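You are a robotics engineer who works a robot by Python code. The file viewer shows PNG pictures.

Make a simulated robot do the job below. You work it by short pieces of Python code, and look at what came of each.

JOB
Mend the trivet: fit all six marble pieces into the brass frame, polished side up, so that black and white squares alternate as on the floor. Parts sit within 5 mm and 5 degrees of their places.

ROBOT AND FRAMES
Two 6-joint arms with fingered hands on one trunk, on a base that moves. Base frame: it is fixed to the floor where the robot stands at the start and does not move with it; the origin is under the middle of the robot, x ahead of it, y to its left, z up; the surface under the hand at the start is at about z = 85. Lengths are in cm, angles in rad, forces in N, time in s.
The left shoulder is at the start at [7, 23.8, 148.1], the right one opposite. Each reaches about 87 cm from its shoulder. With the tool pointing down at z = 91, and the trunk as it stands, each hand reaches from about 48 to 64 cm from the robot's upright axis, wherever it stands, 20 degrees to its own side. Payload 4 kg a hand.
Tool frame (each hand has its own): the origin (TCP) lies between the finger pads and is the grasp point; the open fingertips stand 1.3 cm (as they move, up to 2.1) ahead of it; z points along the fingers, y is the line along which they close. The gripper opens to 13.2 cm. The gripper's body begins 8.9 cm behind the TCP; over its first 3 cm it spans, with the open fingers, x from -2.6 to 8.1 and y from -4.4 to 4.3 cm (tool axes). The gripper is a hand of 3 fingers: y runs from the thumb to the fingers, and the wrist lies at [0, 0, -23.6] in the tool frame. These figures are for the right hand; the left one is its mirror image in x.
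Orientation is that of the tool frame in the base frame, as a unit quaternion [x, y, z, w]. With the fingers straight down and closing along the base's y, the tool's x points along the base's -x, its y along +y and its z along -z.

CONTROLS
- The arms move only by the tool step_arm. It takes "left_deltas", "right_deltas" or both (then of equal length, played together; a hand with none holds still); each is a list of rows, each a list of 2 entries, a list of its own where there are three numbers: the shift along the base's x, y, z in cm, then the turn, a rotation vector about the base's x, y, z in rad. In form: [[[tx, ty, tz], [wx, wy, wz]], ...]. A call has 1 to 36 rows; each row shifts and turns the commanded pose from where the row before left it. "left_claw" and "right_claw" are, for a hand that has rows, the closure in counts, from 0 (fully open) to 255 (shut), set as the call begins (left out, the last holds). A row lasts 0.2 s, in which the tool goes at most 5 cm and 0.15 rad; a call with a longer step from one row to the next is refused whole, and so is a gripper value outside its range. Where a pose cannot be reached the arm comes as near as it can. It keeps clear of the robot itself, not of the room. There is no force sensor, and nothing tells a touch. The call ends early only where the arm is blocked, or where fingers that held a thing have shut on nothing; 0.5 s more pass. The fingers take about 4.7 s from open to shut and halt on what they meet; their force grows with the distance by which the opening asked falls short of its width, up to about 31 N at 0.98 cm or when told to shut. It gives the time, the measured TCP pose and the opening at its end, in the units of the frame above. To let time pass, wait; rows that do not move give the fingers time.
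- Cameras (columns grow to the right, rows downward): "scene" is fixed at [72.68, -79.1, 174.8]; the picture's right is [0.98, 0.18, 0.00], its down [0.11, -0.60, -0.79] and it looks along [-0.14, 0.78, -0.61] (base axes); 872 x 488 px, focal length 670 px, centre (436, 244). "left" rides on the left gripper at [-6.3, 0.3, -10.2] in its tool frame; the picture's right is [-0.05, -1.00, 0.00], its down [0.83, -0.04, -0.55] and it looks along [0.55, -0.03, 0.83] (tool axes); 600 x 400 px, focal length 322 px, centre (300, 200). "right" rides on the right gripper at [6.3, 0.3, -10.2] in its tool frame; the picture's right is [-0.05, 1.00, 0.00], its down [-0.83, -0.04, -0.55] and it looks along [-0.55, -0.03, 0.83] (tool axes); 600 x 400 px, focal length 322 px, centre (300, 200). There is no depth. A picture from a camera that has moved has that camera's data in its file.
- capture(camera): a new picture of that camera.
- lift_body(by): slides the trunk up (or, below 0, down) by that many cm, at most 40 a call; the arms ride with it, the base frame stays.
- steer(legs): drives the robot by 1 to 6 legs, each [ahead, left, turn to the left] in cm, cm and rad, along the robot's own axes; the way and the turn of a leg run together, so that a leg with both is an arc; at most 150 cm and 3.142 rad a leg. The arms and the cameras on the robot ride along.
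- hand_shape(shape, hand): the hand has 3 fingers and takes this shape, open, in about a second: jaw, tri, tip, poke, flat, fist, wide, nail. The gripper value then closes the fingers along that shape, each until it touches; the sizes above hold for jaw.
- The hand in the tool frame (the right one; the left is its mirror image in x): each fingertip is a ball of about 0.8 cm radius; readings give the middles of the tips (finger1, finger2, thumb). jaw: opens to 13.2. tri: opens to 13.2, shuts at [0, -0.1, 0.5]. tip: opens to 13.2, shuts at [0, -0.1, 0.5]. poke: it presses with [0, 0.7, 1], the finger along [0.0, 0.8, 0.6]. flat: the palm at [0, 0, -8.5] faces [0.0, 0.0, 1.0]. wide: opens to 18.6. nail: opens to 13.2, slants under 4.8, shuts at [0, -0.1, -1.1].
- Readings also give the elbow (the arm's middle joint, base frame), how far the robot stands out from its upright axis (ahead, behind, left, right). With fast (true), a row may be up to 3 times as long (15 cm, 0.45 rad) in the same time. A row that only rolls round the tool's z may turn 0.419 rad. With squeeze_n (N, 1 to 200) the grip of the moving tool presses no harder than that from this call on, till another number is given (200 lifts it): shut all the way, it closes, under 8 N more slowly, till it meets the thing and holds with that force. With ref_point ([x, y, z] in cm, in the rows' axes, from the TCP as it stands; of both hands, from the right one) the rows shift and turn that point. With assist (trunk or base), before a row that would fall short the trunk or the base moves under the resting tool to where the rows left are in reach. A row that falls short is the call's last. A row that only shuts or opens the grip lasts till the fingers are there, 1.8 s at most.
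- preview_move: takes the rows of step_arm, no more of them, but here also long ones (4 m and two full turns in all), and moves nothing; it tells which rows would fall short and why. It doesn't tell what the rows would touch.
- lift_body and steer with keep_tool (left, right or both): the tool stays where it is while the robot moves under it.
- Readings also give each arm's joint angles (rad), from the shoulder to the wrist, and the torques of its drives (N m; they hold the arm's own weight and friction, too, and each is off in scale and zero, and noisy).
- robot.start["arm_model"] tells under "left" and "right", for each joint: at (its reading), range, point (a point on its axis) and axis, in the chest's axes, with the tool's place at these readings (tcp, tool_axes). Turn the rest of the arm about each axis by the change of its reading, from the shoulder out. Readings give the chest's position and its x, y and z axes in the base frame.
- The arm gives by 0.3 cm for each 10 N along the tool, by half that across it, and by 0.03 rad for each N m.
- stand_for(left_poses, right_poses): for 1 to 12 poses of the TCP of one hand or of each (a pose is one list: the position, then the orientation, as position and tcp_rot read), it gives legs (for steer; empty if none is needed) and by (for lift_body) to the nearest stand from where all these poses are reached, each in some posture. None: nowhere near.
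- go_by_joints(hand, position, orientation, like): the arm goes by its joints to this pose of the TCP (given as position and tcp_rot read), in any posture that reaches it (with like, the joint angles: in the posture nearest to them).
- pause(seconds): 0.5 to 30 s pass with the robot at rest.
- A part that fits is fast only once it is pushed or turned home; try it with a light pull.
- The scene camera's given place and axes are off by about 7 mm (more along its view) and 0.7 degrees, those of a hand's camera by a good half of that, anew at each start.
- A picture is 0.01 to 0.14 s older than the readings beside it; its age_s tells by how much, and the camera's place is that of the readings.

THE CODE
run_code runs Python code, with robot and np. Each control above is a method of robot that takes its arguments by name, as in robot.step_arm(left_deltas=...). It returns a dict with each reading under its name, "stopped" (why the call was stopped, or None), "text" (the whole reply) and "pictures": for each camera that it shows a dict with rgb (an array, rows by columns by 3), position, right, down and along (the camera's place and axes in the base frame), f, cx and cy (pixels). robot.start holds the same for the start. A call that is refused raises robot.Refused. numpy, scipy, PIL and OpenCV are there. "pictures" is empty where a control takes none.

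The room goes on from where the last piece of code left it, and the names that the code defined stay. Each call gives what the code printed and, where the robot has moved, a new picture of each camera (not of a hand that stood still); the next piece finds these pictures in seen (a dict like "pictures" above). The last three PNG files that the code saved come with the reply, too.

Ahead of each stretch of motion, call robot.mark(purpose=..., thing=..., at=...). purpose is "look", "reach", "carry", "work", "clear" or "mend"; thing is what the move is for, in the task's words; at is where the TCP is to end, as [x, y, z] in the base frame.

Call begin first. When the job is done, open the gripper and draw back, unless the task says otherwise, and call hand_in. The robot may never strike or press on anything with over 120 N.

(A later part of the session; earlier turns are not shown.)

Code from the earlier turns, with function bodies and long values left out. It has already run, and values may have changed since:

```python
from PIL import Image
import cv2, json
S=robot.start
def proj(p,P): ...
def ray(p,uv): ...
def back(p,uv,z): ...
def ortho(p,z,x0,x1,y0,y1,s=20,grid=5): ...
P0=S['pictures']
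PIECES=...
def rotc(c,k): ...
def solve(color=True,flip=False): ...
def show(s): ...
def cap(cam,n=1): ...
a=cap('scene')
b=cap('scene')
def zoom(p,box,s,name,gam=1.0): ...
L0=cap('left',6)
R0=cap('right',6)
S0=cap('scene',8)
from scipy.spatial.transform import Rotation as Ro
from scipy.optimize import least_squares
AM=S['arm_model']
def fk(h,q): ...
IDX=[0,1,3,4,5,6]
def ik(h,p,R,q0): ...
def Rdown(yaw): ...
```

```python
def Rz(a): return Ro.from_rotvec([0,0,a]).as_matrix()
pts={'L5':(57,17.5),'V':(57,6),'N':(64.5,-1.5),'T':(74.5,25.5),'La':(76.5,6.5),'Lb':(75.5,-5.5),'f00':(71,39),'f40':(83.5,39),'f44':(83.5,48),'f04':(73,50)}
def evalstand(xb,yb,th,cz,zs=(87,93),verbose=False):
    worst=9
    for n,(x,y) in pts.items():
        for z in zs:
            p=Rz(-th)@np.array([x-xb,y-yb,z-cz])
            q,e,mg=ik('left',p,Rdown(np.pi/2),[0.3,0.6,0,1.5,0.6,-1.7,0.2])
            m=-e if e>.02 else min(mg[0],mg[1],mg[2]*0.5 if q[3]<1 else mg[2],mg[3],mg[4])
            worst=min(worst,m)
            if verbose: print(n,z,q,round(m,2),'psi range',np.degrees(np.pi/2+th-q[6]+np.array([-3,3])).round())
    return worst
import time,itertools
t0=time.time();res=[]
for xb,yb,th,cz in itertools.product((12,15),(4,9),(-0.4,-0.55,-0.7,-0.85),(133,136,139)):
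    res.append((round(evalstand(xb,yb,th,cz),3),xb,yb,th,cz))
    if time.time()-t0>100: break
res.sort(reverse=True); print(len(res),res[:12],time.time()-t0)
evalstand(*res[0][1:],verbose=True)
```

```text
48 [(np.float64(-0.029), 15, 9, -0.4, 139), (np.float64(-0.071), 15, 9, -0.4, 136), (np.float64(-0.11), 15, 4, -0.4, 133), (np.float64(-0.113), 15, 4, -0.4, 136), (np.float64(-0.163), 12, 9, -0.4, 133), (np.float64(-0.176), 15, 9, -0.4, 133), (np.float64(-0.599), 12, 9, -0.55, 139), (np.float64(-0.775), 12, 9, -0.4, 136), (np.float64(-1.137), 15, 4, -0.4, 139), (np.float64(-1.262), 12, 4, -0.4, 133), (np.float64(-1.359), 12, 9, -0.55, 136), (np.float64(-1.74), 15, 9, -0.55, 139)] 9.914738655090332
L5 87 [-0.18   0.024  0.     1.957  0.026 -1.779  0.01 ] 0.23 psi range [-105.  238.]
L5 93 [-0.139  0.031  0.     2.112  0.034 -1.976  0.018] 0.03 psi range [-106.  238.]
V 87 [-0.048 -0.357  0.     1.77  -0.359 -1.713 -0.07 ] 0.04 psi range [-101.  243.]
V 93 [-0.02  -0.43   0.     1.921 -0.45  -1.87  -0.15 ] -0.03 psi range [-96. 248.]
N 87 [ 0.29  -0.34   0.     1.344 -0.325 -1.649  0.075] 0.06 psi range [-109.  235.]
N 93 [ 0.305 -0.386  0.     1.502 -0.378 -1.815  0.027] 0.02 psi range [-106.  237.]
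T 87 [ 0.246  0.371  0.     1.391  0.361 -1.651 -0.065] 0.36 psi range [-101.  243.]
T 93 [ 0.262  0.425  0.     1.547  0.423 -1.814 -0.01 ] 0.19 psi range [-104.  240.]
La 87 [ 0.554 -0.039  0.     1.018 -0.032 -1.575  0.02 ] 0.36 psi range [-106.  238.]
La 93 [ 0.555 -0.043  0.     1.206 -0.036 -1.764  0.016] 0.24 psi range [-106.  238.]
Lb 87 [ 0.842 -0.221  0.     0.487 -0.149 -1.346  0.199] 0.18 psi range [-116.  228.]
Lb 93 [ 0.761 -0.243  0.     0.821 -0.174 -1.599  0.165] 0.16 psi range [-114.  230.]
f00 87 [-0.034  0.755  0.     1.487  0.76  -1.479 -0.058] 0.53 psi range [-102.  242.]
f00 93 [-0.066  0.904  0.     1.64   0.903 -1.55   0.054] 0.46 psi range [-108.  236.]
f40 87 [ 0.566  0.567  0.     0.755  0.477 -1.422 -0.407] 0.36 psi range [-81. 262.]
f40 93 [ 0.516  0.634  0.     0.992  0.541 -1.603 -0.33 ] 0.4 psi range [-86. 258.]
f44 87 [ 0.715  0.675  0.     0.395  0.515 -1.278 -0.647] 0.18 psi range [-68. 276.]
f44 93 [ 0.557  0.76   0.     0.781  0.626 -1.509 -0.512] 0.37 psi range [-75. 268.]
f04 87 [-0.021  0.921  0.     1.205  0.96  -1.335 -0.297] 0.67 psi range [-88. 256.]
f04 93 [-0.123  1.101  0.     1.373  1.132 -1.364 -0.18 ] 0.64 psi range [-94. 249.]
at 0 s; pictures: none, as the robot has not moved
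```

```python
def evalstand(xb,yb,th,cz,zs=(87,93),verbose=False):
    worst=9
    for n,(x,y) in pts.items():
        for z in zs:
            p=Rz(-th)@np.array([x-xb,y-yb,z-cz])
            best=-9
            for q0 in ([0.3,0.4,0,1.2,0.4,-1.6,0.0],[0.7,0.3,0,0.6,0.3,-1.4,0.0],[0,0,0,1.9,0,-1.8,0]):
                q,e,mg=ik('left',p,Rdown(np.pi/2),q0)
                m=-e if e>.02 else min(mg[0],mg[1],mg[2]*0.4 if q[3]<1 else mg[2],mg[3],mg[4])
                best=max(best,m)
                if m>0: break
            worst=min(worst,best)
            if verbose: print(n,z,q,round(m,2),'psi range',np.degrees(np.pi/2+th-q[6]+np.array([-3,3])).round())
    return worst
t0=time.time();res=[]
for xb,yb,th,cz in itertools.product((15,16.5),(0,2,4,6),(-0.25,-0.32,-0.4,-0.48),(135,137,139,141)):
    res.append((round(float(evalstand(xb,yb,th,cz)),3),xb,yb,th,cz))
    if time.time()-t0>100: break
res.sort(reverse=True); print(len(res),res[:20],time.time()-t0)
evalstand(*res[0][1:],verbose=True)
```

```text
128 [(0.129, 16.5, 6, -0.48, 141), (0.055, 15, 6, -0.48, 139), (0.025, 16.5, 4, -0.4, 137), (0.018, 16.5, 6, -0.4, 139), (-0.01, 15, 6, -0.4, 137), (-0.012, 16.5, 6, -0.4, 137), (-0.051, 15, 4, -0.4, 135), (-0.075, 15, 6, -0.4, 135), (-0.087, 16.5, 6, -0.4, 135), (-0.095, 16.5, 4, -0.32, 135), (-0.099, 16.5, 2, -0.4, 137), (-0.105, 15, 6, -0.32, 135), (-0.121, 16.5, 2, -0.32, 135), (-0.126, 16.5, 6, -0.32, 137), (-0.141, 16.5, 4, -0.32, 137), (-0.142, 16.5, 4, -0.4, 139), (-0.159, 16.5, 6, -0.32, 135), (-0.225, 16.5, 4, -0.25, 135), (-0.231, 16.5, 4, -0.4, 135), (-0.257, 16.5, 6, -0.25, 135)] 32.79885387420654
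L5 87 [-0.343  0.25   0.     2.01   0.237 -1.657  0.106] 0.35 psi range [-115.  228.]
L5 93 [-0.326  0.327  0.     2.181  0.322 -1.827  0.192] 0.18 psi range [-120.  223.]
V 87 [-0.171 -0.194  0.     1.871 -0.191 -1.697 -0.057] 0.21 psi range [-106.  238.]
V 93 [-0.147 -0.241  0.     2.035 -0.25  -1.878 -0.112] 0.13 psi range [-103.  241.]
N 87 [ 0.152 -0.221  0.     1.506 -0.218 -1.663  0.014] 0.18 psi range [-110.  234.]
N 93 [ 0.169 -0.257  0.     1.67  -0.262 -1.839 -0.026] 0.14 psi range [-108.  236.]
T 87 [ 0.055  0.562  0.     1.464  0.562 -1.538 -0.057] 0.47 psi range [-106.  238.]
T 93 [ 0.044  0.664  0.     1.629  0.668 -1.664  0.036] 0.34 psi range [-111.  232.]
La 87 [ 0.384  0.099  0.     1.212  0.092 -1.6   -0.035] 0.41 psi range [-107.  236.]
La 93 [ 0.39   0.112  0.     1.392  0.107 -1.786 -0.02 ] 0.22 psi range [-108.  236.]
Lb 87 [ 0.578 -0.123  0.     0.906 -0.102 -1.49   0.076] 0.28 psi range [-114.  230.]
Lb 93 [ 0.559 -0.136  0.     1.125 -0.115 -1.691  0.059] 0.26 psi range [-113.  231.]
f00 87 [-0.296  0.961  0.     1.49   0.984 -1.232 -0.071] 0.78 psi range [-105.  238.]
f00 93 [-0.468  1.257  0.     1.655  1.22  -1.133  0.087] 0.68 psi range [-114.  229.]
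f40 87 [ 0.365  0.717  0.     0.824  0.679 -1.356 -0.475] 0.32 psi range [-82. 262.]
f40 93 [ 0.286  0.819  0.     1.06   0.779 -1.5   -0.366] 0.51 psi range [-88. 255.]
f44 87 [ 0.547  0.798  0.     0.401  0.708 -1.221 -0.778] 0.15 psi range [-65. 279.]
f44 93 [ 0.329  0.918  0.     0.804  0.867 -1.407 -0.593] 0.31 psi range [-75. 268.]
f04 87 [-0.282  1.066  0.     1.16   1.213 -1.117 -0.4  ] 0.87 psi range [-86. 257.]
f04 93 [-0.614  1.41   0.     1.345  1.573 -0.941 -0.278] 0.54 psi range [-93. 250.]
at 0 s; pictures: none, as the robot has not moved
```

```python
pts={'L5':(57,17.5),'V':(58.5,5.5),'N':(64.5,-1.5),'T':(74.5,25.5),'La':(76.5,6.5),'Lb':(75.5,-5.5),'fV':(73,37.2),'fLa':(81,37.2),'fN':(82,44),'fL5':(74.7,50),'fT':(73,43.6),'far':(83.5,48)}
t0=time.time();res=[]
for xb,yb,th,cz in itertools.product((15.5,),(6,8,10,12),(-0.32,-0.36,-0.4,-0.44,-0.48),(137,139,141)):
    res.append((round(float(evalstand(xb,yb,th,cz)),3),xb,yb,th,cz))
res.sort(reverse=True); print(len(res),res[:20],time.time()-t0)
evalstand(*res[0][1:],zs=(87,93,97),verbose=True)
```

```text
60 [(0.125, 15.5, 8, -0.48, 141), (0.088, 15.5, 10, -0.48, 141), (0.074, 15.5, 8, -0.48, 139), (0.071, 15.5, 6, -0.44, 139), (0.053, 15.5, 6, -0.48, 139), (0.05, 15.5, 8, -0.44, 139), (0.046, 15.5, 10, -0.48, 139), (0.037, 15.5, 10, -0.44, 141), (0.036, 15.5, 12, -0.48, 141), (0.018, 15.5, 8, -0.4, 139), (0.015, 15.5, 10, -0.44, 139), (0.014, 15.5, 12, -0.48, 139), (0.013, 15.5, 8, -0.48, 137), (0.012, 15.5, 6, -0.44, 137), (-0.011, 15.5, 6, -0.4, 137), (-0.016, 15.5, 8, -0.44, 137), (-0.021, 15.5, 10, -0.48, 137), (-0.03, 15.5, 6, -0.36, 137), (-0.032, 15.5, 8, -0.4, 137), (-0.034, 15.5, 10, -0.44, 137)] 14.838673114776611
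L5 87 [-0.281  0.177  0.     1.971  0.172 -1.686  0.069] 0.32 psi range [-113.  230.]
L5 93 [-0.259  0.228  0.     2.14   0.232 -1.869  0.128] 0.14 psi range [-117.  227.]
L5 97 [-0.221  0.269  0.     2.236  0.29  -1.994  0.182] 0.01 psi range [-120.  224.]
V 87 [-0.065 -0.208  0.     1.762 -0.208 -1.696 -0.04 ] 0.19 psi range [-107.  237.]
V 93 [-0.041 -0.253  0.     1.924 -0.264 -1.874 -0.091] 0.13 psi range [-104.  240.]
V 97 [-0.006 -0.286  0.     2.014 -0.313 -1.992 -0.133] 0.01 psi range [-102.  242.]
N 87 [ 0.214 -0.239  0.     1.42  -0.233 -1.641  0.036] 0.16 psi range [-111.  232.]
N 93 [ 0.228 -0.276  0.     1.587 -0.276 -1.817 -0.004] 0.13 psi range [-109.  235.]
N 97 [ 0.255 -0.301  0.     1.676 -0.31  -1.929 -0.033] 0.08 psi range [-108.  236.]
T 87 [ 0.117  0.503  0.     1.422  0.5   -1.56  -0.071] 0.45 psi range [-105.  238.]
T 93 [ 0.113  0.589  0.     1.589  0.591 -1.702  0.01 ] 0.31 psi range [-110.  234.]
T 97 [ 0.128  0.65   0.     1.678  0.662 -1.786  0.067] 0.22 psi range [-113.  231.]
La 87 [ 0.45   0.066  0.     1.116  0.06  -1.57  -0.029] 0.44 psi range [-108.  236.]
La 93 [ 0.45   0.074  0.     1.306  0.069 -1.759 -0.02 ] 0.25 psi range [-108.  236.]
La 97 [ 0.47   0.08   0.     1.402  0.076 -1.875 -0.014] 0.13 psi range [-109.  235.]
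Lb 87 [ 0.678 -0.138  0.     0.734 -0.107 -1.42   0.103] 0.26 psi range [-115.  228.]
Lb 93 [ 0.638 -0.153  0.     0.993 -0.122 -1.638  0.084] 0.25 psi range [-114.  230.]
Lb 97 [ 0.643 -0.162  0.     1.109 -0.131 -1.759  0.074] 0.24 psi range [-114.  230.]
fV 87 [-0.1    0.812  0.     1.421  0.829 -1.371 -0.111] 0.64 psi range [-103.  241.]
fV 93 [-0.171  0.989  0.     1.588  0.987 -1.412  0.014] 0.59 psi range [-110.  234.]
fV 97 [-0.225  1.142  0.     1.676  1.124 -1.394  0.097] 0.61 psi range [-115.  229.]
fLa 87 [ 0.278  0.684  0.     1.008  0.664 -1.408 -0.349] 0.6 psi range [-89. 254.]
fLa 93 [ 0.227  0.786  0.     1.211  0.761 -1.541 -0.252] 0.47 psi range [-95. 249.]
fLa 97 [ 0.215  0.856  0.     1.311  0.832 -1.615 -0.196] 0.39 psi range [-98. 246.]
fN 87 [ 0.348  0.761  0.     0.782  0.731 -1.329 -0.529] 0.3 psi range [-79. 265.]
fN 93 [ 0.251  0.873  0.     1.028  0.843 -1.465 -0.41 ] 0.54 psi range [-86. 258.]
fN 97 [ 0.218  0.951  0.     1.141  0.92  -1.534 -0.347] 0.47 psi range [-90. 254.]
fL5 87 [-0.105  0.978  0.     1.086  1.078 -1.214 -0.426] 0.79 psi range [-85. 259.]
fL5 93 [-0.288  1.197  0.     1.279  1.294 -1.192 -0.293] 0.82 psi range [-93. 251.]
fL5 97 [-0.76   1.652  0.     1.376  1.829 -0.847 -0.262] 0.39 psi range [-94. 249.]
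fT 87 [-0.177  0.94   0.     1.322  0.993 -1.255 -0.211] 0.75 psi range [-97. 246.]
fT 93 [-0.32   1.172  0.     1.494  1.197 -1.225 -0.075] 0.78 psi range [-105.  239.]
fT 97 [-0.559  1.495  0.     1.585  1.487 -1.016  0.016] 0.59 psi range [-110.  233.]
far 87 [ 0.597  0.765  0.     0.379  0.655 -1.22  -0.755] 0.14 psi range [-66. 278.]
far 93 [ 0.383  0.877  0.     0.797  0.805 -1.425 -0.575] 0.3 psi range [-76. 267.]
far 97 [ 0.329  0.951  0.     0.937  0.881 -1.509 -0.504] 0.36 psi range [-81. 263.]
at 0 s; pictures: none, as the robot has not moved
```

```python
robot.mark(purpose='reach',thing='marble piece (short L with white corner)',at=[76.5,6.5,87])
r=robot.lift_body(by=-8); print(r['stopped'])
r=robot.steer(legs=[[13.66,10.37,-0.45]]); print(r['text'])
cur=r
LOG=[]
def snap(tag,n=4):
    p=cap('left',n); p['tag']=tag; p['st']={k:v for k,v in cur.items() if k!='pictures'}; p.pop('r'); LOG.append(p); return p
p=snap('stand')
print({a:b for a,b in p.items() if a in('position','right','down','along')})
```

```text
None
t: 3.8
left_position: [70.64, 21.9, 103.96]
left_tcp_rot: [0.229, 0.974, -0.001, -0.001]
left_finger_gap: 13.17
left_shape: jaw
left_fingertips: [[-1.17, 7.43, 0.48], [1.22, 7.37, 0.51], [0.02, -7.49, 0.35]]
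left_joint angles: [0.134, 0.705, 0.0, 1.984, 0.791, -2.007, 1.864]
left_joint torques: [7.66, 7.95, 0.24, 4.71, 0.12, 0.08, 0.04]
left_elbow: [47.49, 40.6, 116.21]
right_position: [66.98, -30.37, 109.84]
right_tcp_rot: [0.229, 0.973, -0.001, -0.002]
right_finger_gap: 13.19
right_shape: jaw
right_fingertips: [[1.18, 7.43, 0.49], [-1.27, 7.36, 0.43], [-0.07, -7.53, 0.42]]
right_joint angles: [0.876, -0.281, 0.0, 1.129, -0.199, -2.016, -1.44]
right_joint torques: [14.42, -3.44, 0.65, 5.28, -0.09, 0.2, 0.12]
right_elbow: [38.16, -21.34, 122.59]
trunk travel left (down, up): [-84.7, 9.3]
robot x, y, heading: [15.71, 6.94, -0.46]
stands out: [66.8, 26.2, 52.2, 30.3]
chest position: [16.28, 6.51, 140.09]
chest axes: [[0.8955, -0.4451, -0.0041], [0.4451, 0.8955, -0.0015], [0.0043, -0.0004, 1.0]]
{'position': array([ 76.59,  19.36, 114.16]), 'right': array([-0.397, -0.918,  0.004]), 'down': array([-0.762,  0.332,  0.556]), 'along': array([-0.511,  0.218, -0.831])}
at 4 s; pictures: scene, right, left
```

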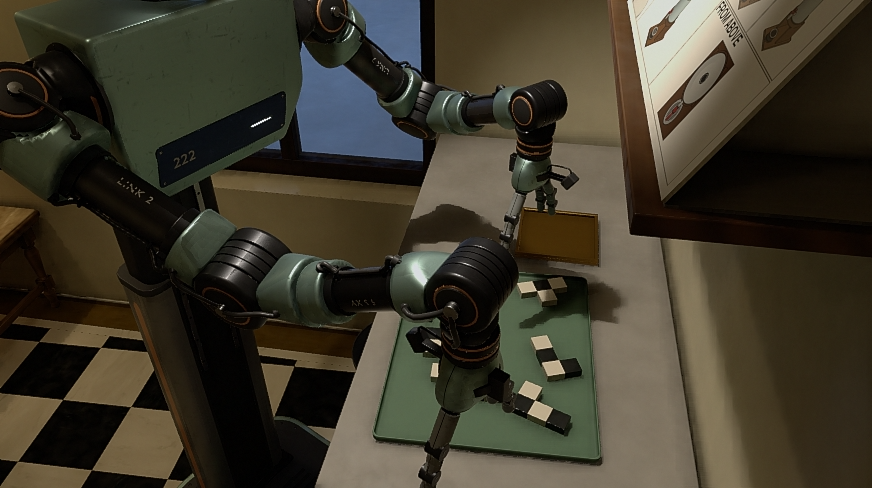

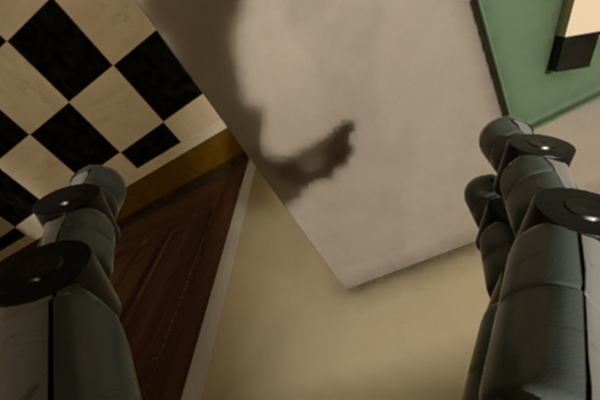

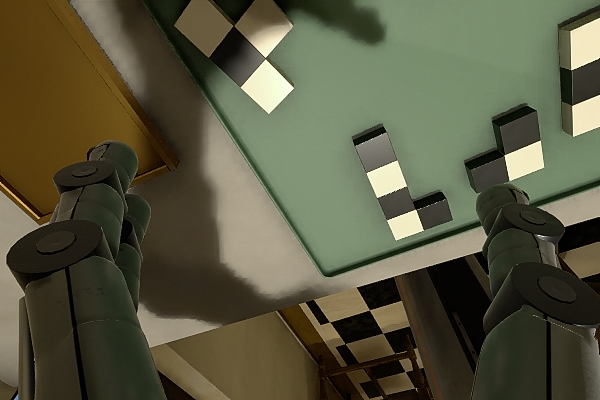

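```python
def pose(st=None):
    st=st or cur
    return np.array(st['left_position'],float), Ro.from_quat(st['left_tcp_rot']).as_matrix()
def yaw_of(R): return np.arctan2(R[1,0],R[0,0])
def brief(r):
    p,R=pose(r)
    print('stopped',r['stopped'],'t',r['t'],'p',p,'psi %.2f'%np.degrees(yaw_of(R)),'z axis',R[:,2],'gap',r['left_finger_gap'],'tips',r['left_fingertips'],'\n q',r['left_joint angles'],'tq',r['left_joint torques'],'chest',r['chest position'])
def mkrows(ways,dpsi=0.0,Rt=None,v=3.0,w=0.14,ease=True,turn_span=(0,1),nmin=1):
    """ways: TCP way points; dpsi: turn about the vertical; Rt: exact end orientation (the rest is spread over the way)"""
    p0,R0_=pose()
    P=np.array([p0]+[np.array(a,float) for a in ways])
    seg=np.linalg.norm(np.diff(P,axis=0),axis=1); s=np.r_[0,np.cumsum(seg)]
    res=np.zeros(3) if Rt is None else Ro.from_matrix(Rt@(Rz(dpsi)@R0_).T).as_rotvec()
    for n in range(nmin,80):
        u=np.linspace(0,1,n+1)
        if ease and n>=4:
            wt=np.minimum(1,np.minimum(np.arange(n)+1,n-np.arange(n))/2.0); u=np.r_[0,np.cumsum(wt)]/wt.sum()
        Q=np.stack([np.interp(u*s[-1],s,P[:,i]) for i in range(3)],1)
        ur=np.clip((u-turn_span[0])/(turn_span[1]-turn_span[0]),0,1)
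        Rs=[Ro.from_rotvec(res*a).as_matrix()@Rz(dpsi*a) for a in ur]
        dq=np.diff(Q,axis=0); dr=np.array([Ro.from_matrix(Rs[i+1]@Rs[i].T).as_rotvec() for i in range(n)])
        if np.linalg.norm(dq,axis=1).max()<=v and np.linalg.norm(dr,axis=1).max()<=w and np.abs(np.diff(ur)*dpsi).max()<=w: break
    return [[a.tolist(),b.tolist()] for a,b in zip(dq,dr)]
def go(ways,dpsi=0.0,Rt=None,claw=None,sq=None,check=True,**k):
    global cur
    rows=mkrows(ways,dpsi,Rt,**k)
    assert len(rows)<=36,len(rows)
    kw={}
    if claw is not None: kw['left_claw']=claw
    if sq is not None: kw['squeeze_n']=sq
    cur=robot.step_arm(left_deltas=rows,**kw); print(len(rows),'rows'); brief(cur)
    return cur
D=np.radians
def dyaw(psi_deg,about):
    d=np.degrees(D(psi_deg)-yaw_of(pose()[1])); d+=360*np.round((about-d)/360); return D(d)
rows=mkrows([[73,21,101]],dyaw(82,-70),Rdown(D(82)))
print(robot.preview_move(left_deltas=rows))
go([[73,21,101]],dyaw(82,-70),Rdown(D(82)))
p=snap('way1')
zoom(p,(0,0,600,400),2.5,'a.png',0.8)
```

```text
{'stopped': None, 'text': 'every row is in reach\nleft fingertips at the last pose, as now bent (base frame): [[79.9, 18.8, 100.8], [80.3, 21.1, 100.7], [65.4, 22.0, 100.9]]', 'every row is in reach': '', 'left fingertips at the last pose, as now bent (base frame)': [[79.9, 18.8, 100.8], [80.3, 21.1, 100.7], [65.4, 22.0, 100.9]], 'pictures': {}}
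10 rows
stopped None t 6.7 p [ 73.07  20.88 101.19] psi 81.97 z axis [-0.006 -0.002 -1.   ] gap 13.17 tips [[-1.17, 7.43, 0.48], [1.22, 7.37, 0.51], [0.02, -7.49, 0.35]] 
 q [0.185, 0.586, 0.0, 1.854, 0.641, -1.988, 0.49] tq [8.83, 7.24, 0.23, 5.27, 0.07, -0.01, 0.06] chest [16.1, 6.55, 140.18]
at 7 s; pictures: scene, left, a.png
```

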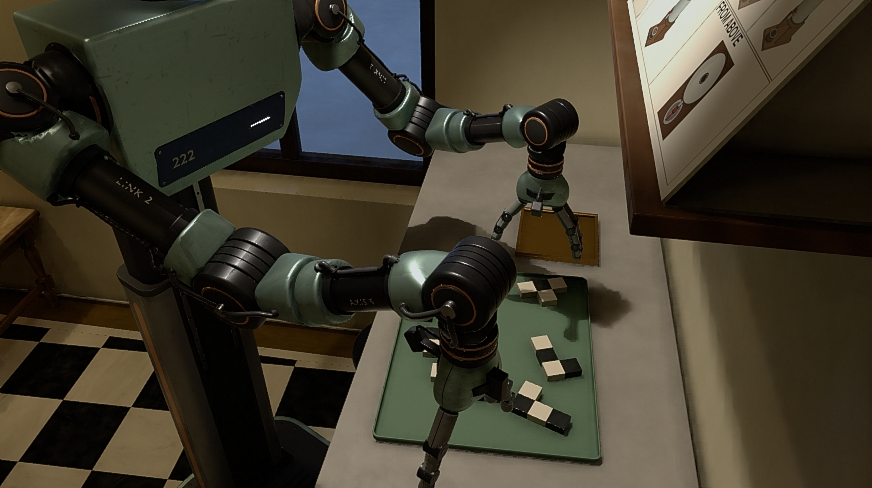

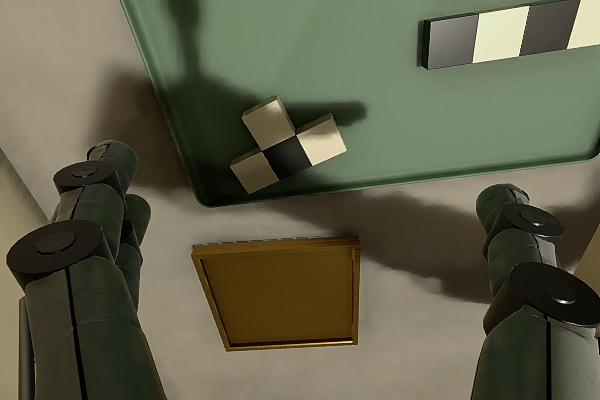

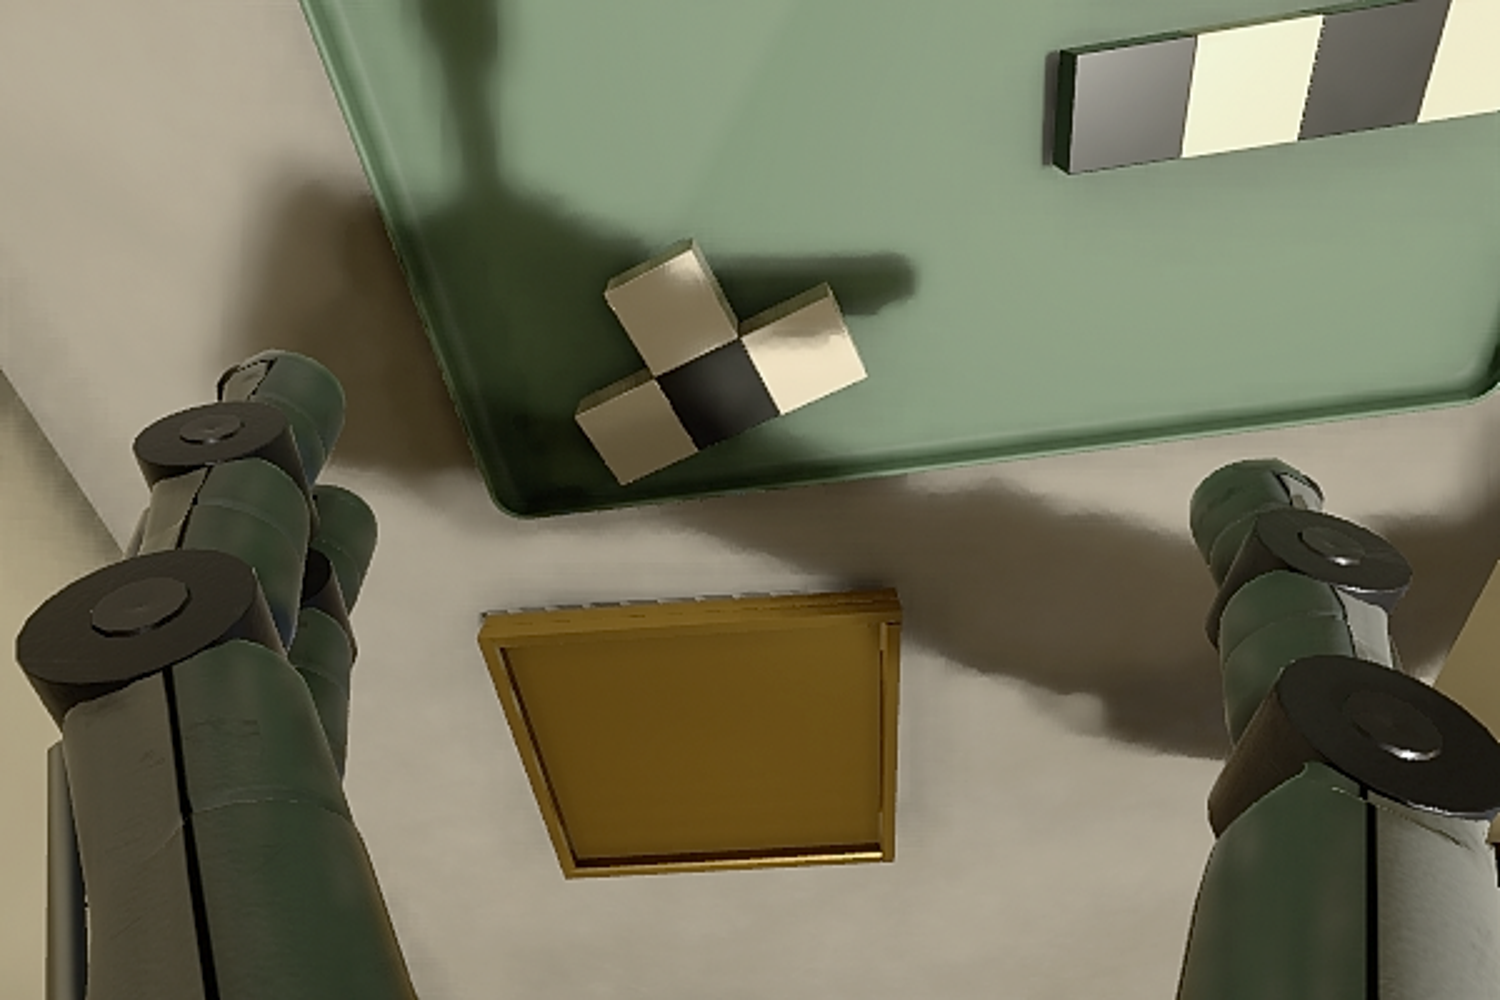

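```python
go([[74.5,14,98.5]],dyaw(0,-80),Rdown(D(0)))
p=snap('way2')
zoom(p,(0,0,600,400),2.0,'a.png',0.8)
for i,n in ((1,'b.png'),(2,'c.png')): Image.fromarray(ortho(LOG[i],86.8,45,100,-20,55,12)).save(n)
```

```text
12 rows
stopped None t 9.5 p [74.18 13.96 98.55] psi 0.23 z axis [-0.004 -0.004 -1.   ] gap 13.17 tips [[-1.17, 7.43, 0.48], [1.22, 7.37, 0.51], [0.02, -7.49, 0.35]] 
 q [0.298, 0.295, 0.0, 1.712, 0.314, -2.002, -1.059] tq [10.59, 3.48, 0.15, 6.08, -0.01, 0.03, 0.04] chest [16.24, 6.57, 140.11]
at 10 s; pictures: scene, left, a.png, b.png, c.png
```

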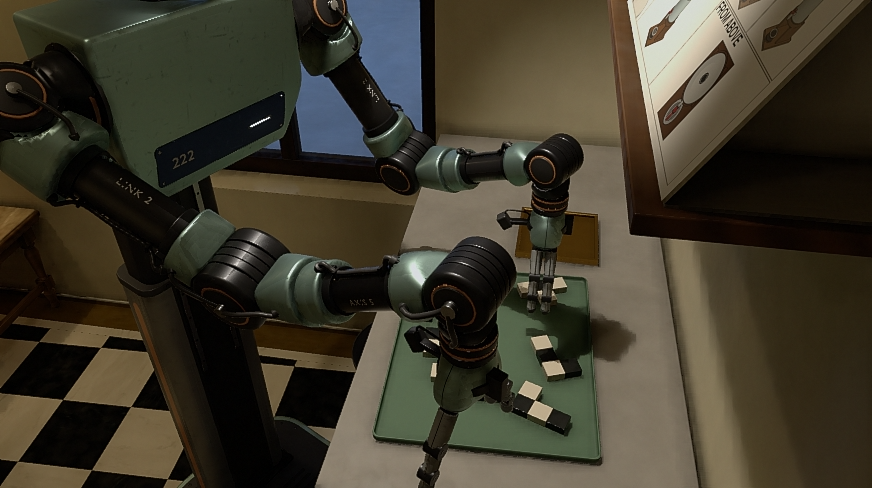

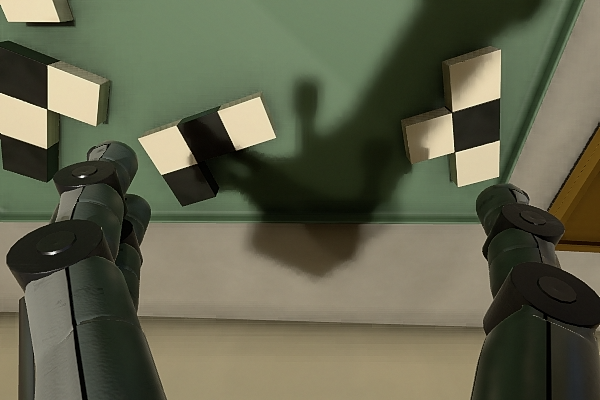

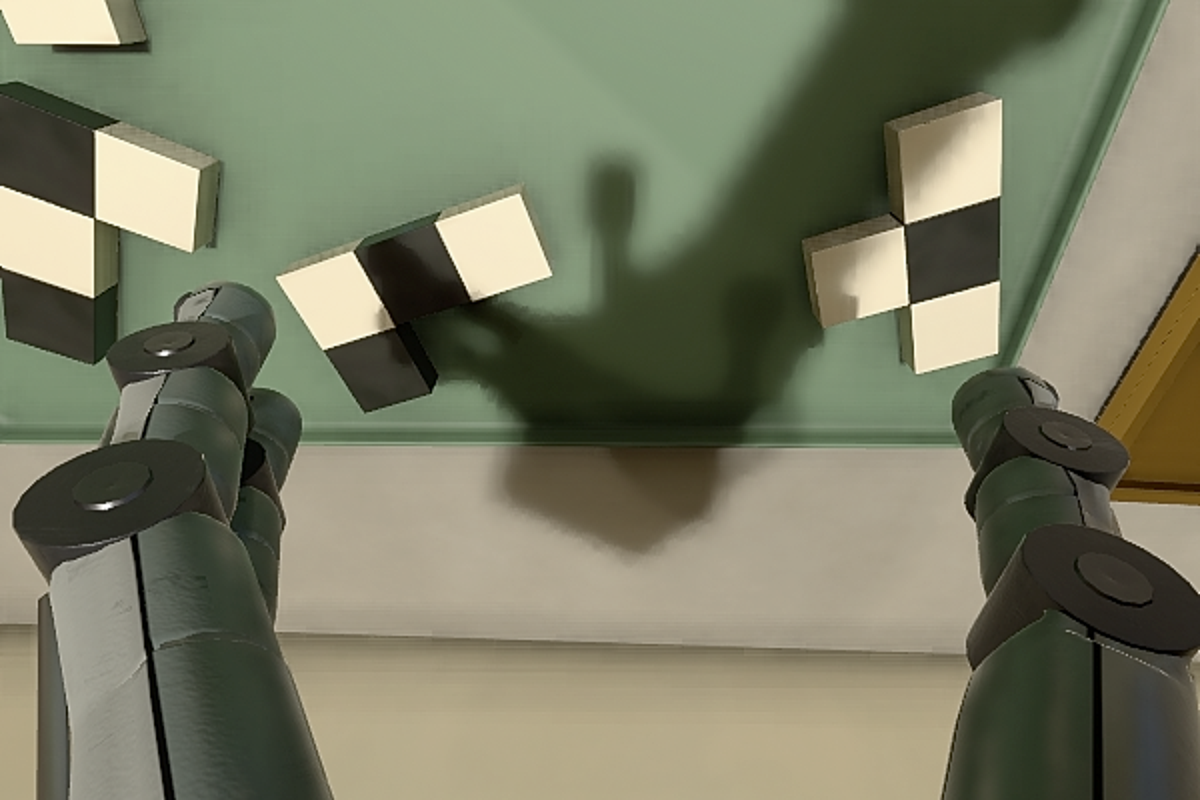

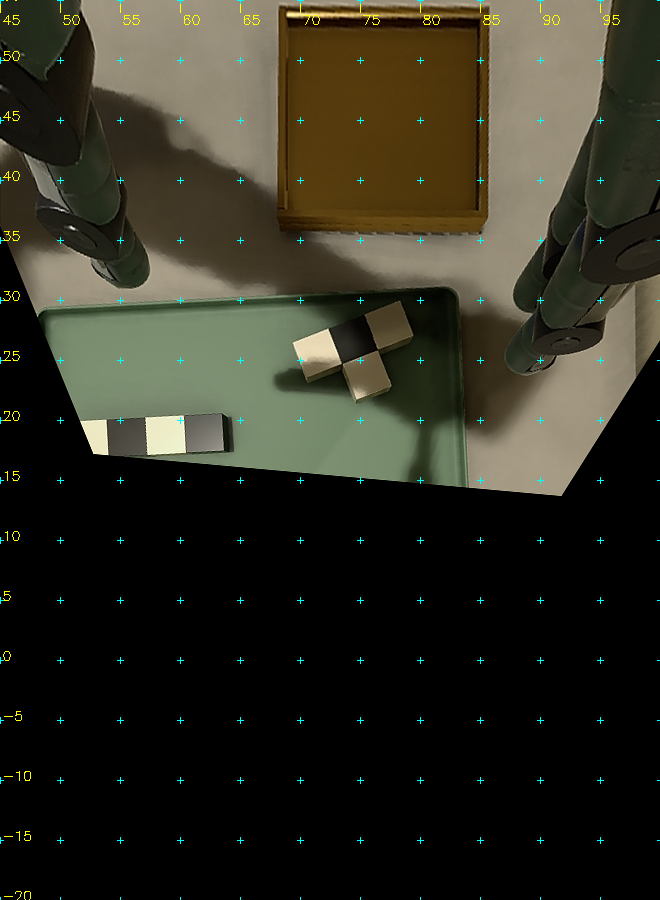

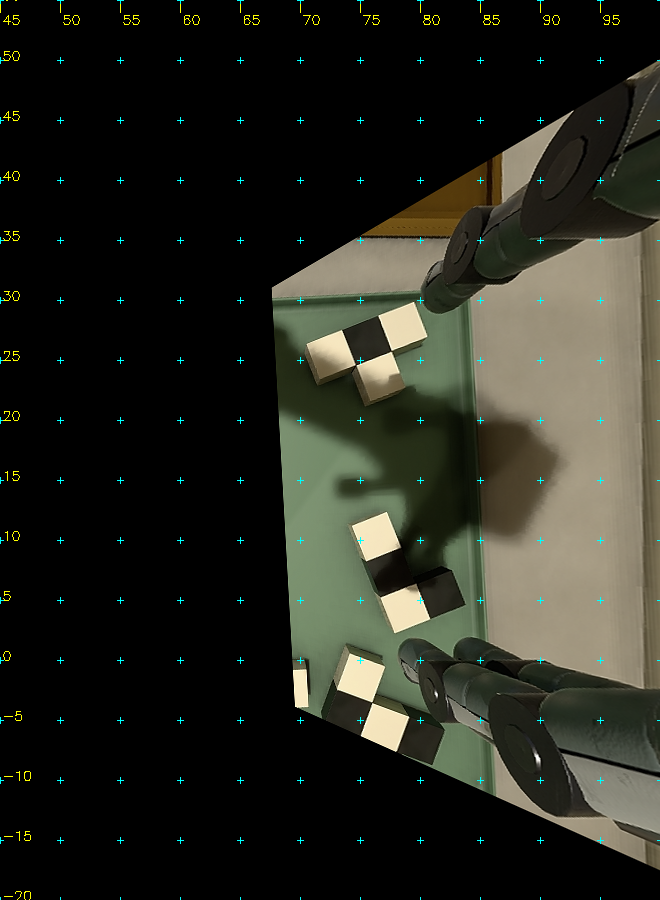

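```python
def camR(p): 
    M=np.stack([p['right'],p['down'],p['along']],1); U,_,Vt=np.linalg.svd(M); return U@Vt
def mkcam(p,c,R): return dict(p,position=c,right=R[:,0],down=R[:,1],along=R[:,2])
ms=[]
for p in LOG:
    t,R=pose(p['st']); ms.append((R.T@(p['position']-t),R.T@camR(p))); print(ms[-1][0],Ro.from_matrix(ms[-1][1]).as_rotvec())
M_t=np.mean([m[0] for m in ms],0); M_R=Ro.from_matrix([m[1] for m in ms]).mean().as_matrix()
def rv(v): return cv2.Rodrigues(np.asarray(v,float))[0]
def vr(R): return Ro.from_matrix(R).as_rotvec()
def edges_of(name):
    cs=PIECES[name]; E=[]
    for (x,y),v in cs.items():
        for nx,ny in ((1,0),(-1,0),(0,1),(0,-1)):
            inner=(x+nx,y+ny) in cs
            if inner and v==0: continue
            E.append((np.array([x+nx/2,y+ny/2]),np.array([nx,ny],float),inner,v))
    return E
def lsq(X,free,fun,**k):
    sz=[np.size(X[f]) for f in free]; off=np.r_[0,np.cumsum(sz)]
    def un(x):
        Y=dict(X)
        for i,f in enumerate(free): Y[f]=x[off[i]:off[i+1]].copy() if np.ndim(X[f]) else float(x[off[i]])
        return Y
    x0=np.concatenate([np.ravel(X[f]) for f in free]).astype(float)
    s=least_squares(lambda x:fun(un(x)),x0,x_scale='jac',**k)
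    try: sd=un(np.sqrt(np.diag(np.linalg.inv(s.jac.T@s.jac))))
    except Exception: sd=un(x0*0)
    return un(s.x),{f:sd[f] for f in free},s
def cam_of(X,i):
    p=LOG[i]; t,R=pose(p['st']); e=X.get('e%d'%i,np.zeros(6)); t=t+e[:3]; R=rv(e[3:])@R
    q=mkcam(p,t+R@(M_t+X['m'][:3]),R@rv(X['m'][3:])@M_R); q['f']=X.get('f',p['f']); return q
clicks=[(0,1,'T',[(269,114,-1.5,.5),(294,87,-1.5,-.5),(265,57,-.5,-.5),(239,87,-.5,.5),(208,57,.5,.5),(234,26,.5,-.5),(175,25,1.5,.5),(293,26,-.5,-1.5)]),
(0,1,'L5',[(396,240,-.5,.5),(453,219,-.5,-1.5),(355,143,3.5,.5),(386,131,3.5,-.5)]),
(0,1,'V',[(545,169,-.5,-.5),(537,111,1.5,-.5),(500,125,1.5,.5),(471,166,.5,1.5)]),
(0,1,'N',[(573,136,-.5,.5),(572,103,.5,.5),(571,69,1.5,.5),(570,31,2.5,.5)]),
(1,2.5,'T',[(626,485,1.5,.5),(577,416,1.5,-.5),(655,377,.5,-.5),(607,299,.5,-1.5),(693,252,-.5,-1.5),(739,337,-.5,-.5),(826,296,-1.5,-.5),(867,375,-1.5,.5)]),
(1,2.5,'L5',[(1072,173,3.5,.5),(1076,56,3.5,-.5),(1182,157,2.5,.5),(1298,140,1.5,.5),(1418,122,.5,.5),(1323,15,1.5,-.5)]),
(2,2,'T',[(1002,99,-1.5,.5),(899,129,-1.5,-.5),(905,225,-.5,-.5),(812,253,-.5,-1.5),(823,328,.5,-1.5),(915,373,1.5,-.5),(998,354,1.5,.5)]),
(2,2,'La',[(277,277,-.5,-.5),(521,192,-.5,2.5),(552,274,.5,2.5),(364,412,1.5,-.5),(432,392,1.5,.5)]),
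(2,2,'Lb',[(95,131,-.5,.5),(201,169,-.5,1.5),(193,251,.5,1.5),(95,218,.5,.5),(94,364,2.5,.5),(6,338,2.5,-.5)]),
(2,2,'N',[(18,43,3.5,-1.5),(120,44,3.5,-.5)])]
X={'m':np.zeros(6),'pitch':3.2,'zt':86.8,'sh':0.03,'th':1.5,'f':321.9,
'L5':np.array([53,18.3,D(3)]),'V':np.array([56,6,D(3)]),'N':np.array([58.5,0.3,D(3)]),'T':np.array([75,26.7,D(21)]),'La':np.array([78,4.3,D(21)]),'Lb':np.array([73.3,-4,D(-21)])}
for i in range(3): X['e%d'%i]=np.zeros(6)
SE=np.array([.06]*3+[.003]*3); SM=np.array([.4]*3+[.008]*3)
def f0(X):
    r=[X['m']/SM]+[X['e%d'%i]/SE for i in range(3)]
    for i,s,n,c in clicks:
        c=np.array(c,float); P=np.c_[c[:,2:]*X['pitch'],np.zeros(len(c))]@Rz(X[n][2]).T+[X[n][0],X[n][1],X['zt']]
        r.append((proj(cam_of(X,i),P)-c[:,:2]/s).ravel()/0.7)
    return np.concatenate(r)
free=['m','pitch','zt','e0','e1','e2']+list(PIECES)
X,sd,s=lsq(X,free,f0)
for f in free: print(f,X[f],sd[f])
print(np.sqrt(np.mean(s.fun**2)))
```

```text
[ -6.443   0.353 -10.21 ] [-0.45   0.477 -1.572]
[ -6.263   0.095 -10.311] [-0.454  0.476 -1.57 ]
[ -6.342   0.326 -10.293] [-0.453  0.479 -1.57 ]
m [-0.282  0.228  0.001 -0.004 -0.004  0.001] [0.113 0.118 0.4   0.003 0.004 0.008]
pitch 2.9900305307231205 0.05127290123358357
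zt 88.1114978637778 0.5623847887606913
e0 [ 0.006  0.016 -0.017  0.001 -0.001  0.001] [0.056 0.055 0.055 0.003 0.003 0.002]
e1 [-0.015 -0.015  0.01   0.001 -0.002 -0.001] [0.05  0.049 0.048 0.003 0.003 0.002]
e2 [ 0.009 -0.001  0.007  0.003  0.001 -0.001] [0.056 0.057 0.055 0.003 0.003 0.002]
L5 [53.958 17.631  0.06 ] [0.288 0.146 0.009]
V [56.777  6.154  0.054] [0.263 0.234 0.012]
N [59.36   0.814  0.057] [0.247 0.309 0.01 ]
T [74.639 25.589  0.373] [0.105 0.141 0.008]
La [77.563  4.707  0.375] [0.164 0.248 0.009]
Lb [73.151 -3.597 -0.352] [0.182 0.384 0.009]
0.975499472723778
at 10 s; pictures: none, as the robot has not moved
```

```python
print(cur['pictures'].keys())
for q in [cur['pictures'].get('left'),LOG[2],seen['left'],cap('left'),cap('left')]:
    if q is not None: print(q['position'],q['along'].round(4).tolist(),q['right'].round(4).tolist(),q['age_s'])
print(robot.preview_move(left_deltas=[[[0,0,0],[0,0,0]]])['text'])
t,R=pose(S); print(R.T@(P0['left']['position']-t),vr(R.T@camR(P0['left'])), R.T@camR(P0['left']))
t,R=pose(cur); print(t, [t+R@np.array(a) for a in cur['left_fingertips']])
```

```text
dict_keys([])
[ 67.88  13.65 108.87] [0.553, 0.029, -0.8327] [-0.0556, 0.9984, -0.0022] 0.024
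[ 67.88  13.65 108.87] [0.553, 0.029, -0.8327] [-0.0556, 0.9984, -0.0022] 0.024
[ 67.88  13.65 108.87] [0.553, 0.029, -0.8327] [-0.0556, 0.9984, -0.0022] 0.024
[ 67.88  13.65 108.87] [0.553, 0.029, -0.8327] [-0.0556, 0.9984, -0.0022] 0.024
every row is in reach
left fingertips at the last pose, as now bent (base frame): [[73.0, 6.7, 98.2], [75.4, 6.7, 98.2], [74.2, 21.6, 98.2]]
[ -6.23    0.3   -10.238] [-0.454  0.48  -1.57 ] [[-0.052  0.829  0.557]
 [-0.999 -0.043 -0.03 ]
 [-0.001 -0.558  0.83 ]]
[74.18 13.96 98.55] [array([73.038,  6.524, 98.104]), array([75.427,  6.593, 98.065]), array([74.169, 21.449, 98.17 ])]
at 10 s; pictures: scene
```

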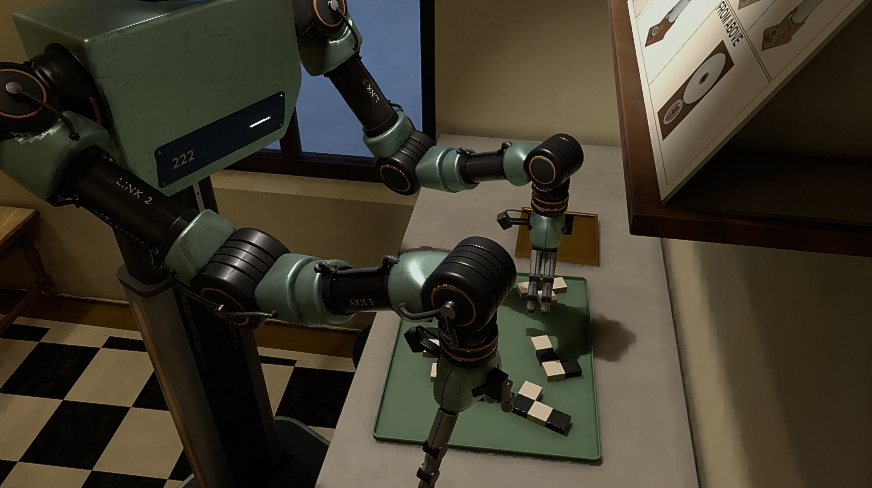

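```python
from scipy.ndimage import map_coordinates, gaussian_filter1d
M_t=np.array([-6.3,0.3,-10.24])
def base_pose(p):
    if 'bp' not in p:
        t,R=pose(p['st']); R2=camR(p)@M_R.T; Rm=Ro.from_matrix([R,R2]).mean().as_matrix(); t2=p['position']-Rm@M_t
        p['bp']=((t+t2)/2,Rm)
    return p['bp']
def tool_of(X,i):
    t,R=base_pose(LOG[i]); e=X.get('e%d'%i,np.zeros(6)); return t+e[:3], rv(e[3:])@R
def cam_of(X,i):
    t,R=tool_of(X,i); Rc=R@rv(X['m'][3:])@M_R
    return dict(position=t+R@(M_t+X['m'][:3]),right=Rc[:,0],down=Rc[:,1],along=Rc[:,2],f=X['f'],cx=300.,cy=200.,rgb=LOG[i]['rgb'])
# an instance: key -> pose of the top face. 'La' on the tray, 'La@..' in the frame, 'La#..' in the hand (6 dof, tool frame), 'La!..' free 6 dof
FL=np.diag([1.,-1,-1])
def shape_of(key):
    for c in '@#!': key=key.split(c)[0]
    return key
def inst_pose(X,key,i):
    v=X[key]
    if '#' in key:
        t,R=tool_of(X,i); return t+R@FL@v[:3], R@FL@rv([v[3],v[4],0])@rv([0,0,v[5]])
    if '!' in key: return v[:3], rv([v[3],v[4],0])@rv([0,0,v[5]])
    return np.array([v[0],v[1],X['zf'] if '@' in key else X['zt']]), rv([0,0,v[2]])
def samples(name,k=5):
    # rows: gx,gy (cells), ox,oy (times shrink), depth (times thickness), tx,ty, kind(0 inner,1 top,2 bottom), colour
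    out=[]
    for c,n,inner,v in edges_of(name):
        t=np.array([-n[1],n[0]])
        for u in np.linspace(-.36,.36,k):
            g=c+u*t
            if inner: out.append([*g,0,0,0,*t,0,v])
            else: out.append([*g,*(-n),0,*t,1,v]); out.append([*g,*(-n),1,*t,2,v])
    return np.array(out)
SAMP={n:samples(n) for n in PIECES}
def local(X,A): 
    sh=np.where(A[:,4]>0,X.get('shb',X['sh']),X['sh'])[:,None]
    return np.c_[A[:,:2]*X['pitch']+A[:,2:4]*sh,-A[:,4]*X['th']]
def finger_mask(X,i,grow=0.0):
    c=cam_of(X,i); t,R=tool_of(X,i); m=np.zeros((400,600),np.uint8)
    for tip in LOG[i]['st']['left_fingertips']:
        tip=np.array(tip); sg=np.sign(tip[1]); a=abs(tip[1])
        chain=[(tip,0.9),(tip+[0,sg*0.3,-2.0],1.15),(np.array([tip[0],sg*max(a*0.75+1.3,a*0.4+3.0),-4.5]),1.35),(np.array([tip[0],sg*3.8,-8.5]),1.35)]
        for (a0,r0),(a1,r1) in zip(chain[:-1],chain[1:]):
            for u in np.linspace(0,1,12):
                P=t+R@(a0+u*(a1-a0)); d=P-c['position']; z=d@c['along']
                uv=proj(c,P); cv2.circle(m,(int(uv[0]),int(uv[1])),int(c['f']*(r0+u*(r1-r0)+grow)/z*np.sqrt(np.linalg.norm(d)/z))+1,1,-1)
    return m
def hidden(X,i,P,keys):
    c=cam_of(X,i)['position']; h=np.zeros(len(P),bool)
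    d=c-P; d/=np.linalg.norm(d,axis=1)[:,None]
    for key in keys:
        t,R=inst_pose(X,key,i); o=(P-t)@R; dd=d@R; dd=np.where(np.abs(dd)<1e-9,1e-9,dd)
        for (x,y) in PIECES[shape_of(key)]:
            hw=X['pitch']/2-X['sh']-0.02
            lo=np.array([x*X['pitch']-hw,y*X['pitch']-hw,-X['th']]); hi=np.array([x*X['pitch']+hw,y*X['pitch']+hw,-0.01])
            cs=PIECES[shape_of(key)]
            if (x+1,y) in cs: hi[0]+=.5
            if (x,y+1) in cs: hi[1]+=.5
            t0=(lo-o)/dd; t1=(hi-o)/dd; a=np.minimum(t0,t1).max(1); b=np.maximum(t0,t1).min(1)
            h|=(b>a)&(b>0.05)
    return h
def find_edges(img,uv,n,tv,w,minc=10,sign=None):
    ss=np.arange(-w-2,w+2.01,0.25); prof=0
    for o in (-1.5,-.75,0,.75,1.5):
        Q=uv[:,None,:]+ss[None,:,None]*n[:,None,:]+o*tv[:,None,:]-0.5
        prof=prof+np.stack([map_coordinates(img[...,ch],[Q[...,1],Q[...,0]],order=1,mode='nearest') for ch in range(3)],-1)/5
    g3=gaussian_filter1d(prof,2.4,axis=1,order=1)*4; g=np.linalg.norm(g3,axis=2)/np.sqrt(3)
    if sign is not None: g=g*((g3.sum(2)*sign[:,None]>0)|(sign[:,None]==0))
    sc=g*np.exp(-.5*(ss/(w*0.9))**2); pk=np.zeros_like(g,bool); pk[:,1:-1]=(g[:,1:-1]>g[:,:-2])&(g[:,1:-1]>=g[:,2:])
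    sc=sc*pk*(np.abs(ss)<=w); j=np.clip(sc.argmax(1),1,len(ss)-2); k=np.arange(len(uv))
    a,b,c=g[k,j-1],g[k,j],g[k,j+1]; off=ss[j]+0.25*0.5*(a-c)/np.minimum(a-2*b+c,-1e-9)
    return off,(b>minc)&(sc.max(1)>0)
OBS={}; VIS={}
def measure(X,i,w=3,kinds=(0,1,2),minc=8):
    c=cam_of(X,i); fm=finger_mask(X,i); OBS[i]=[]
    for key in VIS[i]:
        A=SAMP[shape_of(key)]; A=A[np.isin(A[:,7],kinds if '@' not in key else [k for k in kinds if k<2])]
        t,R=inst_pose(X,key,i); P=local(X,A)@R.T+t; T=np.c_[A[:,5:7],np.zeros(len(A))]@R.T; Nn=np.c_[A[:,6],-A[:,5],np.zeros(len(A))]@R.T
        uv=proj(c,P); tv=proj(c,P+.05*T)-uv; tv/=np.linalg.norm(tv,axis=1)[:,None]; n=np.c_[-tv[:,1],tv[:,0]]
        n*=np.sign(((proj(c,P+.05*Nn)-uv)*n).sum(1))[:,None]
        ok=((P-c['position'])@c['along']>1)&(uv[:,0]>4)&(uv[:,0]<596)&(uv[:,1]>4)&(uv[:,1]<396)
        ok&=~hidden(X,i,P,VIS[i]); ii=np.clip(uv,0,[599,399]).astype(int); ok&=fm[ii[:,1],ii[:,0]]==0
        A2=A.copy(); A2[:,4]=1-A[:,4]; side=((proj(c,local(X,A2)@R.T+t)-uv)*n).sum(1)*np.where(A[:,4]>0,-1,1)
        ok&=~((A[:,7]==2)&(side<4))&~((A[:,7]==1)&(side>-0.3)&(side<2.5))
        if not ok.any(): continue
        A,uv,n,tv=A[ok],uv[ok],n[ok],tv[ok]
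        off,good=find_edges(LOG[i]['avg'],uv,n,tv,w,minc,np.where((A[:,7]<2)&(A[:,8]==1),-1,0))
        if good.any(): OBS[i].append((key,A[good],(uv+off[:,None]*n)[good],n[good]))
def res_img(X,i,sig=0.35):
    c=cam_of(X,i); r=[]
    for key,A,uv,n in OBS[i]:
        t,R=inst_pose(X,key,i); d=((proj(c,local(X,A)@R.T+t)-uv)*n).sum(1)
        d=d+X['bias']*np.where((A[:,7]<2)&(A[:,8]==1),1,0)
        d=d/np.where(A[:,7]==2,2*sig,sig); r.append(np.sign(d)*np.sqrt(2*np.log1p(d*d/2)))
    return np.concatenate(r) if r else np.zeros(0)
def overlay(X,i,name='a.png',box=(0,0,600,400),s=2.5,gam=0.75,extra=None,pts=True):
    im=(255*(LOG[i]['avg']/255.)**gam).astype(np.uint8)[box[1]:box[3],box[0]:box[2]]
    im=cv2.resize(im,None,fx=s,fy=s,interpolation=cv2.INTER_CUBIC); c=cam_of(X,i)
    f=lambda uv:tuple(np.clip(((np.array(uv)-box[:2])*s-.5)*16,-1e6,1e6).astype(int).tolist())
    for key in VIS[i]:
        t,R=inst_pose(X,key,i)
        for cc,n,inner,v in edges_of(shape_of(key)):
            if inner: continue
            tt=np.array([-n[1],n[0]]); A=np.array([[*(cc+u*tt),*(-n),0] for u in (-.5,.5)]); P=local(X,A)@R.T+t
            if ((P-c['position'])@c['along']).min()<1: continue
            uv=proj(c,P); cv2.line(im,f(uv[0]),f(uv[1]),(255,0,0),1,cv2.LINE_AA,4)
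    if pts:
      for key,A,uv,n in OBS.get(i,[]):
        for a,u in zip(A,uv): cv2.circle(im,f(u),24,[(0,255,255),(0,255,0),(255,0,255)][int(a[7])],-1,cv2.LINE_AA,4)
    t,R=tool_of(X,i)
    for tip in LOG[i]['st']['left_fingertips']:
        P=t+R@np.array(tip); d=P-c['position']; d/=np.linalg.norm(d); a=np.cross(d,[0,0,1.]); a/=np.linalg.norm(a); b=np.cross(d,a)
        for u in np.linspace(0,6.28,40): cv2.circle(im,f(proj(c,P+.8*(np.cos(u)*a+np.sin(u)*b))),12,(255,255,0),-1,cv2.LINE_AA,4)
    for P,col in (extra or []):
        P=np.array(P,float)
        for a,b in zip(P[:-1],P[1:]):
            Q=a+np.linspace(0,1,21)[:,None]*(b-a); Q=Q[(Q-c['position'])@c['along']>1]
            if len(Q)>1: cv2.line(im,f(proj(c,Q[0])),f(proj(c,Q[-1])),col,1,cv2.LINE_AA,4)
    Image.fromarray(im).save(name)
SE=np.array([.05]*3+[.0015]*3)
def bundle(X,imgs,free,**k):
    def fun(X): return np.concatenate([X['m']/SM]+[X['e%d'%i]/SE for i in imgs]+[res_img(X,i) for i in imgs])
    return lsq(X,free,fun,max_nfev=25,**k)
X['bias']=0.0
VIS.update({0:['T','L5','V','N'],1:['T','L5'],2:['T','La','Lb','N']})
free=['m','pitch','zt','sh','th','bias','e0','e1','e2']+list(PIECES)
for w in (3,2):
    for i in range(3): measure(X,i,w)
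    X,sd,s=bundle(X,[0,1,2],free)
for f in free: print(f,X[f],sd[f])
print(np.sqrt(np.mean(s.fun**2)),len(s.fun))
overlay(X,0,'a.png');overlay(X,2,'b.png')
```

```text
m [-0.576  0.501  0.002  0.002  0.001  0.001] [0.072 0.073 0.4   0.001 0.002 0.008]
pitch 3.147470394263172 0.03820236698388817
zt 87.4922181969394 0.49592982967854293
sh 0.056260121462923564 0.0032736442165200467
th 1.380549102112612 0.02182534387038792
bias 0.06728339479649016 0.026640391209956052
e0 [ 0.009  0.012 -0.017 -0.     0.001  0.   ] [0.046 0.045 0.043 0.001 0.001 0.001]
e1 [-0.012 -0.009  0.001 -0.     0.001  0.   ] [0.039 0.038 0.032 0.001 0.001 0.001]
e2 [ 0.004 -0.004  0.017 -0.001  0.    -0.   ] [0.046 0.046 0.043 0.001 0.001 0.001]
L5 [53.266 17.669  0.056] [0.216 0.14  0.008]
V [56.304  5.742  0.083] [0.203 0.187 0.008]
N [58.81   0.286  0.054] [0.202 0.234 0.008]
T [74.754 25.774  0.372] [0.085 0.106 0.008]
La [77.814  4.115  0.377] [0.137 0.18  0.008]
Lb [73.178 -4.38  -0.352] [0.174 0.275 0.008]
0.4428444946542301 619
at 10 s; pictures: a.png, b.png
```

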